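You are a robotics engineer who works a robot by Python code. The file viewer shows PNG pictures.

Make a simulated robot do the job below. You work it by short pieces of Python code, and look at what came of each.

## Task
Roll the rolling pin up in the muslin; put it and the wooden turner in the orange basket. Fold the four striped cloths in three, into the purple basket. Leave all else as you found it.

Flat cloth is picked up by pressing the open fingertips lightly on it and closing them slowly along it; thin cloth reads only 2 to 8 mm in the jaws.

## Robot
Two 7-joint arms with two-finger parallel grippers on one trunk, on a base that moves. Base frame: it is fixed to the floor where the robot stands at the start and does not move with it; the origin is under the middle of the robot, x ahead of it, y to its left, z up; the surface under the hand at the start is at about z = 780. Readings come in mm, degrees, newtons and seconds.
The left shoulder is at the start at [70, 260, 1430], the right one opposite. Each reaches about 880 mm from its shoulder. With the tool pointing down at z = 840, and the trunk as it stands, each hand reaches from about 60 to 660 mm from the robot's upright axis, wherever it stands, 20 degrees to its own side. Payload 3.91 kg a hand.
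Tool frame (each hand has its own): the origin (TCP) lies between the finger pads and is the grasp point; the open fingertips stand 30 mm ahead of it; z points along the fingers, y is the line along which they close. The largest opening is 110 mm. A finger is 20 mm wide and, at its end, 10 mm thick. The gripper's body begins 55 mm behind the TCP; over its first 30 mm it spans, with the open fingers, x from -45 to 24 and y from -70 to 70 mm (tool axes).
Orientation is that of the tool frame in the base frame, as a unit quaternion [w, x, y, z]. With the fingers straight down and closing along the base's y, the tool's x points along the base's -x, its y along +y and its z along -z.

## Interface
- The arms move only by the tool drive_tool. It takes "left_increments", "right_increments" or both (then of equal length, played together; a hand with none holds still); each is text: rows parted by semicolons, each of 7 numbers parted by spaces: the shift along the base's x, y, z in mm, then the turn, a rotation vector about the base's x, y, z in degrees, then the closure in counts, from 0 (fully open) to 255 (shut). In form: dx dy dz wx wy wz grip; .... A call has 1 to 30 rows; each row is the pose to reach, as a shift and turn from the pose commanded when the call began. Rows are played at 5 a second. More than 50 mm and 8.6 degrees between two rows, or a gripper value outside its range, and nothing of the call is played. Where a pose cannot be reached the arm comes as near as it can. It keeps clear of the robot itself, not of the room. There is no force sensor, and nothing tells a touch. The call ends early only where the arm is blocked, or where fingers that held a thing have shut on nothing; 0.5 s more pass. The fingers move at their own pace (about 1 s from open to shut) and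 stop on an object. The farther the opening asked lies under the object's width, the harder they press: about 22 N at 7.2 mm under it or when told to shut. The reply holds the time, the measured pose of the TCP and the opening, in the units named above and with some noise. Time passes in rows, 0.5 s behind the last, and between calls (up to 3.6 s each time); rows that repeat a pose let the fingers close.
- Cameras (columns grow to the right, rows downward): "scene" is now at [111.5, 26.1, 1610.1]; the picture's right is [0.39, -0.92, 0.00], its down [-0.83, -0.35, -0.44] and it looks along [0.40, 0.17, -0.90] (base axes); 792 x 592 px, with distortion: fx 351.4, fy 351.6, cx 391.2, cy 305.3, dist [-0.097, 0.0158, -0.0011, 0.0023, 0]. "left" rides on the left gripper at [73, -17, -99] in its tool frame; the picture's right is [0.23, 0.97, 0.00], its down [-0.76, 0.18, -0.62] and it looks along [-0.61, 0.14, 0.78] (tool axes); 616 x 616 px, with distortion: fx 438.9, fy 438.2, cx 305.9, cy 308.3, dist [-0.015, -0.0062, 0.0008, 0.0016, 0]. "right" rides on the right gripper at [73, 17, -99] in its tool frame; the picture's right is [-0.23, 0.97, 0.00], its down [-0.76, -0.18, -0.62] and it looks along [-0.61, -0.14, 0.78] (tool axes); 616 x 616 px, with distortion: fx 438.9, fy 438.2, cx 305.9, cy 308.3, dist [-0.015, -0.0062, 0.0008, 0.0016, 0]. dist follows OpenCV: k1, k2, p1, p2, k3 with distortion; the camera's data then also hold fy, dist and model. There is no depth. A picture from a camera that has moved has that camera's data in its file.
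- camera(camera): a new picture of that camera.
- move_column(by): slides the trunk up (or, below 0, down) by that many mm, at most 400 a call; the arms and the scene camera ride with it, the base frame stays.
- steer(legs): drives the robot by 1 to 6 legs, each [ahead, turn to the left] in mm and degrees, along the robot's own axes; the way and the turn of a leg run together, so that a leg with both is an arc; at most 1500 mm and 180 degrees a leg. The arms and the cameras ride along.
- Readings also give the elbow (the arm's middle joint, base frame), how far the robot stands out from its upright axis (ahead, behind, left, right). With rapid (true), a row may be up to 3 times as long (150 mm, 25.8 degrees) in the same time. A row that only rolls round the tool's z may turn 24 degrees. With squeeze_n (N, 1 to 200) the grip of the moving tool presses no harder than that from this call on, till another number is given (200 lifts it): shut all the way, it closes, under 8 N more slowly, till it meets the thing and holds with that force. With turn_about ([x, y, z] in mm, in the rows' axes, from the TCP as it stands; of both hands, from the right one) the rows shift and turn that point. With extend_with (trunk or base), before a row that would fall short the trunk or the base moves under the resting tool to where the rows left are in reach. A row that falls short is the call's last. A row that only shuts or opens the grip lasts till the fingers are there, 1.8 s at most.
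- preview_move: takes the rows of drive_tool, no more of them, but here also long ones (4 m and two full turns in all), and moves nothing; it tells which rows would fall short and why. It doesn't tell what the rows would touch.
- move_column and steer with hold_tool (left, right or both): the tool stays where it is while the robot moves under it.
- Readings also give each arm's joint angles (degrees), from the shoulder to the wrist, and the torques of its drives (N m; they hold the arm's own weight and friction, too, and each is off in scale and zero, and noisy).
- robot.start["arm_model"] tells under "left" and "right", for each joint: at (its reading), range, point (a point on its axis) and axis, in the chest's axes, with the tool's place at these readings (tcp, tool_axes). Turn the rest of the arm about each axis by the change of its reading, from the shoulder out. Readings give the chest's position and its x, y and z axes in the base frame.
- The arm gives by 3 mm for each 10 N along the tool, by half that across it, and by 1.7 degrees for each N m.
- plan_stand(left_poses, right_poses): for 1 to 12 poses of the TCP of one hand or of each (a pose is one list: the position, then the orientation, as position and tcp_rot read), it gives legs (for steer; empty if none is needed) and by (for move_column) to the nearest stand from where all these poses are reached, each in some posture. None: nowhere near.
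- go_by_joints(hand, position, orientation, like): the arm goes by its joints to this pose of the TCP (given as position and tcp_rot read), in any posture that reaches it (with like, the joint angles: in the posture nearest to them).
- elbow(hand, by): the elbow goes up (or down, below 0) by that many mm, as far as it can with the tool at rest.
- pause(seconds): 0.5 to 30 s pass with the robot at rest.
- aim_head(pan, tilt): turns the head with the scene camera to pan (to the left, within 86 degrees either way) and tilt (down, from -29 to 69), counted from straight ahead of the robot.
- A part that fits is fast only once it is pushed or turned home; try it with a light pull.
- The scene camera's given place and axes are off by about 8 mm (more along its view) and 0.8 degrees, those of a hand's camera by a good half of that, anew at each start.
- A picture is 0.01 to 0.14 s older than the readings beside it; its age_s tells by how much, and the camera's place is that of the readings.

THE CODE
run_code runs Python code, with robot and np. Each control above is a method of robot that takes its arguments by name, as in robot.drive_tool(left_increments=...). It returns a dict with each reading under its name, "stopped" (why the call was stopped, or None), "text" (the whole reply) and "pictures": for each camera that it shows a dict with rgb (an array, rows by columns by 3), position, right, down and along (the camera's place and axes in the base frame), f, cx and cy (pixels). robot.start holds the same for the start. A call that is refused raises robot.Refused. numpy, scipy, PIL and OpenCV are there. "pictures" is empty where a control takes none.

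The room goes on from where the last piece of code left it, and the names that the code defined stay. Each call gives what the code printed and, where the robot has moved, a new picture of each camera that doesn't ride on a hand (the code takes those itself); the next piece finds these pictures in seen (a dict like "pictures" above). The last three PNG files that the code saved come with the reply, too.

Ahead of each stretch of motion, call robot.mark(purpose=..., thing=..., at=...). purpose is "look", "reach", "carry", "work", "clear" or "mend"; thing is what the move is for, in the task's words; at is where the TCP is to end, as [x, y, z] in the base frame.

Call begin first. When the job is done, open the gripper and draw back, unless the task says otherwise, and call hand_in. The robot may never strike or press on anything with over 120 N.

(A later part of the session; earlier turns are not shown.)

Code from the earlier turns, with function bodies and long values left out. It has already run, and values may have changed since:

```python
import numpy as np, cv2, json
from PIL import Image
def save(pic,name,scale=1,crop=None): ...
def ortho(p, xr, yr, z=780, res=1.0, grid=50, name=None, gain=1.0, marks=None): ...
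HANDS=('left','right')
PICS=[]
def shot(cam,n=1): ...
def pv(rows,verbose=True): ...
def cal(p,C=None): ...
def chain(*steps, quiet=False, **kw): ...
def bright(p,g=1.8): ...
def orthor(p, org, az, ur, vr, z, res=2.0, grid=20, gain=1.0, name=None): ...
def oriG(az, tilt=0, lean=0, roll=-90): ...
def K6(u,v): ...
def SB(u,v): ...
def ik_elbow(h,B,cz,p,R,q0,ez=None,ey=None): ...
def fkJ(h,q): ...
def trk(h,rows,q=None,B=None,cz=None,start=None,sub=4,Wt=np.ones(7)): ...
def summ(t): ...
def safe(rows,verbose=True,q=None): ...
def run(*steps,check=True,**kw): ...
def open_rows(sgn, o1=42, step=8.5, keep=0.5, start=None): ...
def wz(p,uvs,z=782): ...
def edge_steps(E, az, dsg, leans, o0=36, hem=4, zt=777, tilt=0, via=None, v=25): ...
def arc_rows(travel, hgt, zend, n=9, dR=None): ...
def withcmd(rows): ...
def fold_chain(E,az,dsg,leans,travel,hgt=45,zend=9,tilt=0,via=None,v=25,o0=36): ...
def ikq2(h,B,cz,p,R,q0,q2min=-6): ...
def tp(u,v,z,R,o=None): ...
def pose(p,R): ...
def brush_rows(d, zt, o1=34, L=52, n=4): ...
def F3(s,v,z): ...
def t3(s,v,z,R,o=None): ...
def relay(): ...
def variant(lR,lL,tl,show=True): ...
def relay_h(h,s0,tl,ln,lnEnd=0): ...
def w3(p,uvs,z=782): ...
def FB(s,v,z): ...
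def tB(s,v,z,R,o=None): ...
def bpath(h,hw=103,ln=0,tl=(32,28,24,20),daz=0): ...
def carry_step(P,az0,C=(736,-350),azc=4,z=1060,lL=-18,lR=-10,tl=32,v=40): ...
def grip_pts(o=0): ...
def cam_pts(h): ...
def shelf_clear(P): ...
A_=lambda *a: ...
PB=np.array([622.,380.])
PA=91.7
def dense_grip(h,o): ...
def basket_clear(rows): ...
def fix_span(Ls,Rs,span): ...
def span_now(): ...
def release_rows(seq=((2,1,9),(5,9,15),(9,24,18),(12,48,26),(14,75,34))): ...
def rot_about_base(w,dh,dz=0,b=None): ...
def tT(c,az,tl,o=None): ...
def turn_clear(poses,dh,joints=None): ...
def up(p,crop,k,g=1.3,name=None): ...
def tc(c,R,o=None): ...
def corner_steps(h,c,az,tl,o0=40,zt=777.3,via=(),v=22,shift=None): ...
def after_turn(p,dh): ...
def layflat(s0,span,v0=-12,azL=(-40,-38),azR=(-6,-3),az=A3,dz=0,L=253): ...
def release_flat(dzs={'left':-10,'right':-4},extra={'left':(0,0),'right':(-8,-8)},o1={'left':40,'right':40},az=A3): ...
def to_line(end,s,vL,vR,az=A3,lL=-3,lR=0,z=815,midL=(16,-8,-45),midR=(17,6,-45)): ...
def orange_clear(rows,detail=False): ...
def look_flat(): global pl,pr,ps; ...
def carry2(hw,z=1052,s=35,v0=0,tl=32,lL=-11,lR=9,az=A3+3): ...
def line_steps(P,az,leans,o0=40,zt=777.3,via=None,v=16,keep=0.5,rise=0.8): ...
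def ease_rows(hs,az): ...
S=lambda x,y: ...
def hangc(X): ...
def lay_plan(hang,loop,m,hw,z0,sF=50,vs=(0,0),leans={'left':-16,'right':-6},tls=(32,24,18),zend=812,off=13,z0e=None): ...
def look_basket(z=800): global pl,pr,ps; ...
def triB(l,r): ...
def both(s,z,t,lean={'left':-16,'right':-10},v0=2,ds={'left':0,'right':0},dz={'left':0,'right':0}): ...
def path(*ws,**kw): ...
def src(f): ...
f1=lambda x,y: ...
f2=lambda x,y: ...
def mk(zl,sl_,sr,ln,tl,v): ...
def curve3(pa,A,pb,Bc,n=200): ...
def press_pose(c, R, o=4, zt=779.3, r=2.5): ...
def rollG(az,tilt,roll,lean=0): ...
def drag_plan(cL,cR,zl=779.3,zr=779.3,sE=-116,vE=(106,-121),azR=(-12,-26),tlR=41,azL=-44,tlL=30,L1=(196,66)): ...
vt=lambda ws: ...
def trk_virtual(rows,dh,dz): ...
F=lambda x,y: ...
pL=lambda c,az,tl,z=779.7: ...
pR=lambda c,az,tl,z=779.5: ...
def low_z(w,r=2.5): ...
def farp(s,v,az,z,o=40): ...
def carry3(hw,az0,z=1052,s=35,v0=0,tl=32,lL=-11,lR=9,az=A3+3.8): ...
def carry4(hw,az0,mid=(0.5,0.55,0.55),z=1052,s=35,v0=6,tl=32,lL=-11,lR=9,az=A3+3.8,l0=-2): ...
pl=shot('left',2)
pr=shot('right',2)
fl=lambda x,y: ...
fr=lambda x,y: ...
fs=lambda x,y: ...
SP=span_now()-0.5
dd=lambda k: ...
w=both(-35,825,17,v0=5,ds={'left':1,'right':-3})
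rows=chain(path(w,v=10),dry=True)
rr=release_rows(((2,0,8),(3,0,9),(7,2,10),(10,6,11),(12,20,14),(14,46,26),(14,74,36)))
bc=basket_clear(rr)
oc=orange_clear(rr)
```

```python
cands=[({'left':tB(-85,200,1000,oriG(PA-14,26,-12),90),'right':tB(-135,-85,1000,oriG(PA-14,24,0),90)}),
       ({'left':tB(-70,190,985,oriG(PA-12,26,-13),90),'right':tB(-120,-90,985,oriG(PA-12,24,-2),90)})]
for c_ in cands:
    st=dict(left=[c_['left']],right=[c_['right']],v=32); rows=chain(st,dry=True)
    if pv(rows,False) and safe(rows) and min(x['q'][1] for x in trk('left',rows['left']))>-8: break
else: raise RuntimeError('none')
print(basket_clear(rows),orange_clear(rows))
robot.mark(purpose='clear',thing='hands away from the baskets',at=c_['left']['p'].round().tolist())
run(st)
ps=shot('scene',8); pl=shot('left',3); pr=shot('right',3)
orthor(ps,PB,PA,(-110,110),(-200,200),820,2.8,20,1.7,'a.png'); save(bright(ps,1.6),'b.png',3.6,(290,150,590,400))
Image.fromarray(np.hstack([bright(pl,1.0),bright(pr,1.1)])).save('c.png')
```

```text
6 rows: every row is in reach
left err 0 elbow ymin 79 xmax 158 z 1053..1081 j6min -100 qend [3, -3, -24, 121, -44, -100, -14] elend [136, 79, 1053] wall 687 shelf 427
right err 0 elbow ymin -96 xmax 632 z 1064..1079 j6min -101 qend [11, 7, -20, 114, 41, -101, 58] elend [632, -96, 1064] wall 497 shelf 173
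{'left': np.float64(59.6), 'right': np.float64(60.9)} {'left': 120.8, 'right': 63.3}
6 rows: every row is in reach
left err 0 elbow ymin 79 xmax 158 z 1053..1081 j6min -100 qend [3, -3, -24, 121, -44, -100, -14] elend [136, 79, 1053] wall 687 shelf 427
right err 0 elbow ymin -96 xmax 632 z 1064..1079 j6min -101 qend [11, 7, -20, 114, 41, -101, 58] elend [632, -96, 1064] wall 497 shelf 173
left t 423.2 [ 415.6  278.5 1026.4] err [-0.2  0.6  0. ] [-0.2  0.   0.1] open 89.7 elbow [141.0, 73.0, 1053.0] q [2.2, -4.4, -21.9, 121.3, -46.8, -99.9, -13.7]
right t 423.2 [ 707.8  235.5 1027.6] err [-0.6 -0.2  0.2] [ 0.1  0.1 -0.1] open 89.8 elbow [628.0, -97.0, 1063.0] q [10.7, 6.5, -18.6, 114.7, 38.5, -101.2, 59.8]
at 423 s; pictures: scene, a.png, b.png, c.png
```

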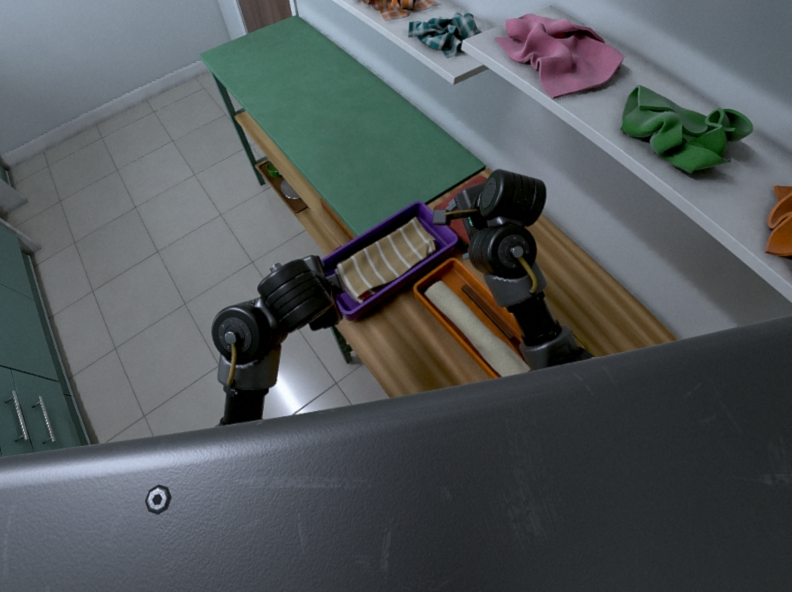

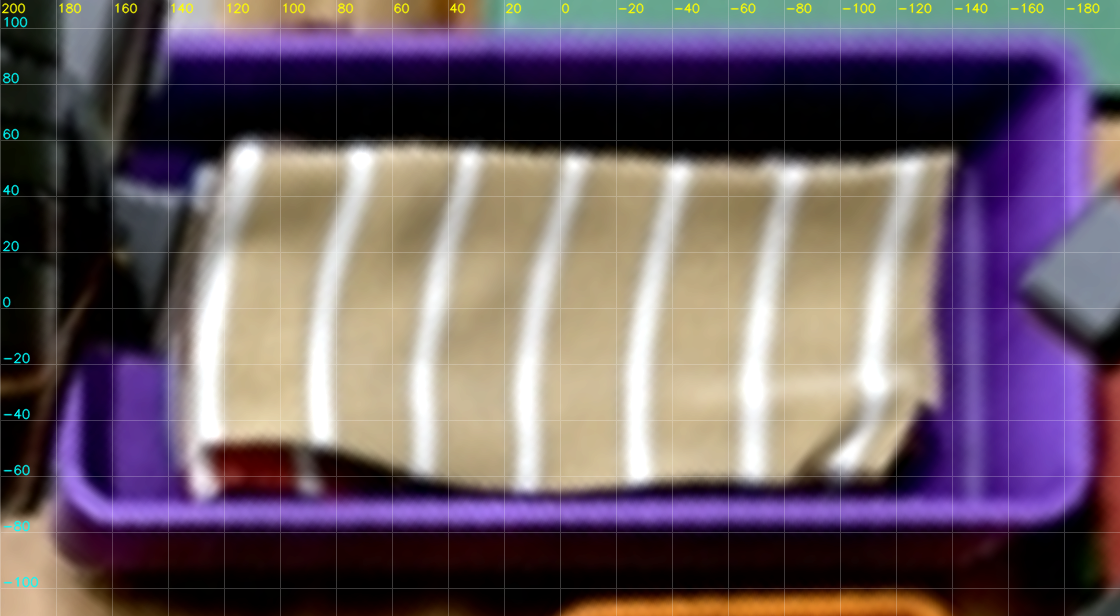

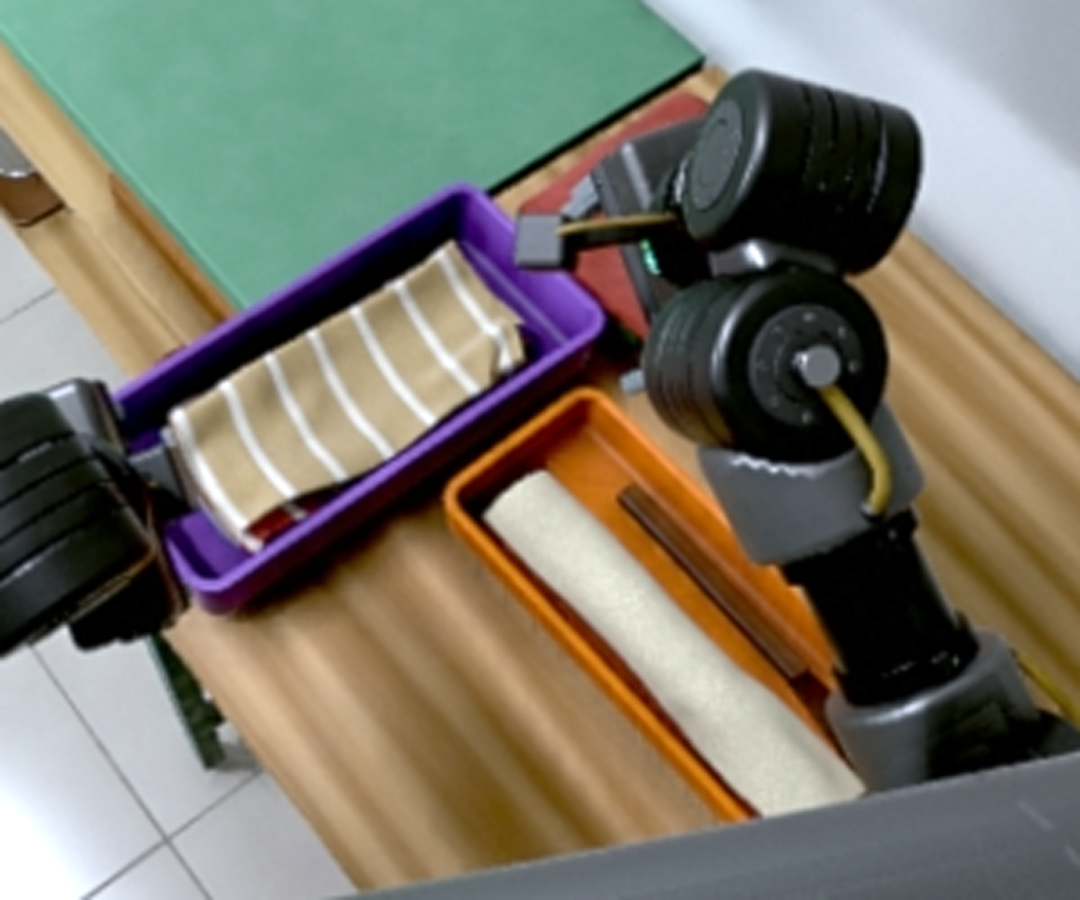

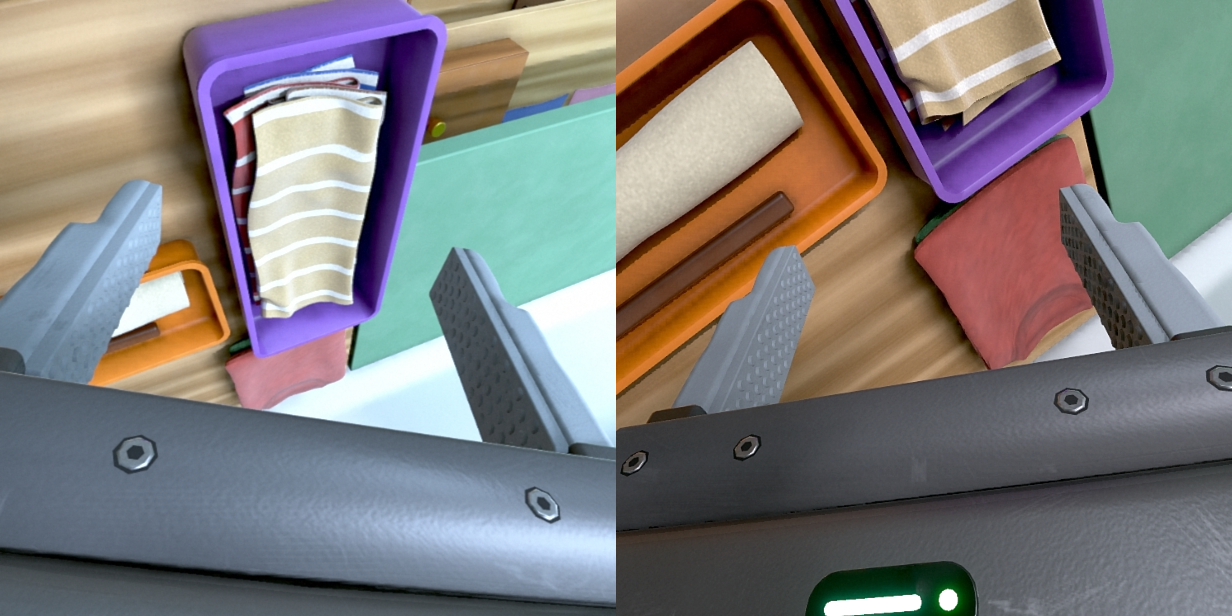

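```python
p0=dict(robot.start['pictures']['scene']); p0['cam']='scene'
for k in ('fy','dist'):
    if k not in p0: p0[k]=ps[k]
pm=[p for p in PICS if p['cam']=='scene'][-1]
late=[p for p in PICS if p['cam']=='scene' and abs(np.degrees(np.arctan2(p['along'][1],p['along'][0]))+31)<8][-1]
A=[ortho(cal(p),(400,1130),(-600,560),822,0.62,100,None,g) for p,g in ((p0,1.4),(late,1.7),(pm,1.4))]
Image.fromarray(np.vstack(A)).save('a.png')
Bq=[ortho(cal(p),(860,1150),(-600,900),1250,0.7,100,None,g) for p,g in ((p0,1.3),(late,1.5),(pm,1.3))]
Image.fromarray(np.vstack(Bq)).save('b.png')
```

```text
at 423 s; pictures: a.png, b.png
```

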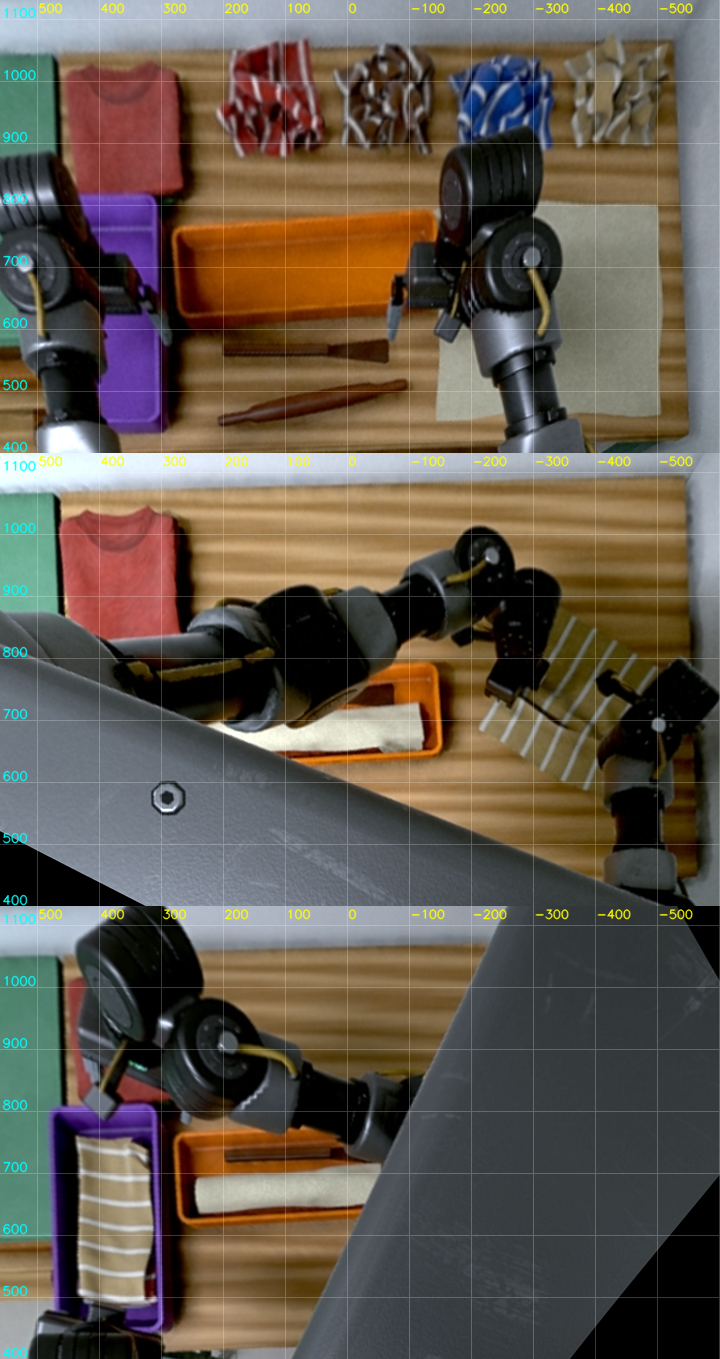

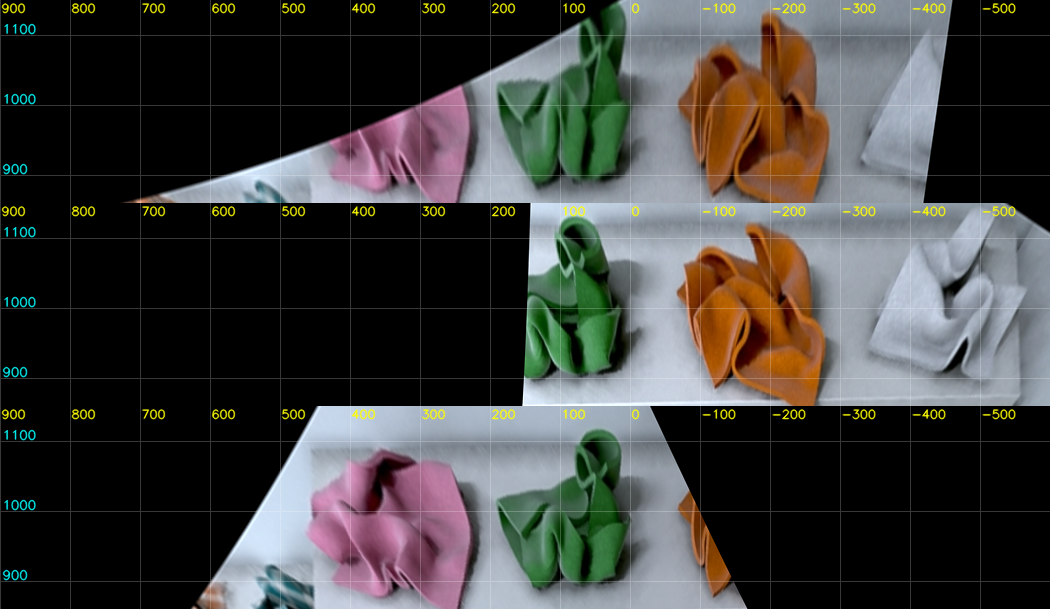

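Request:
hand_in()

```text
Handed in.
```

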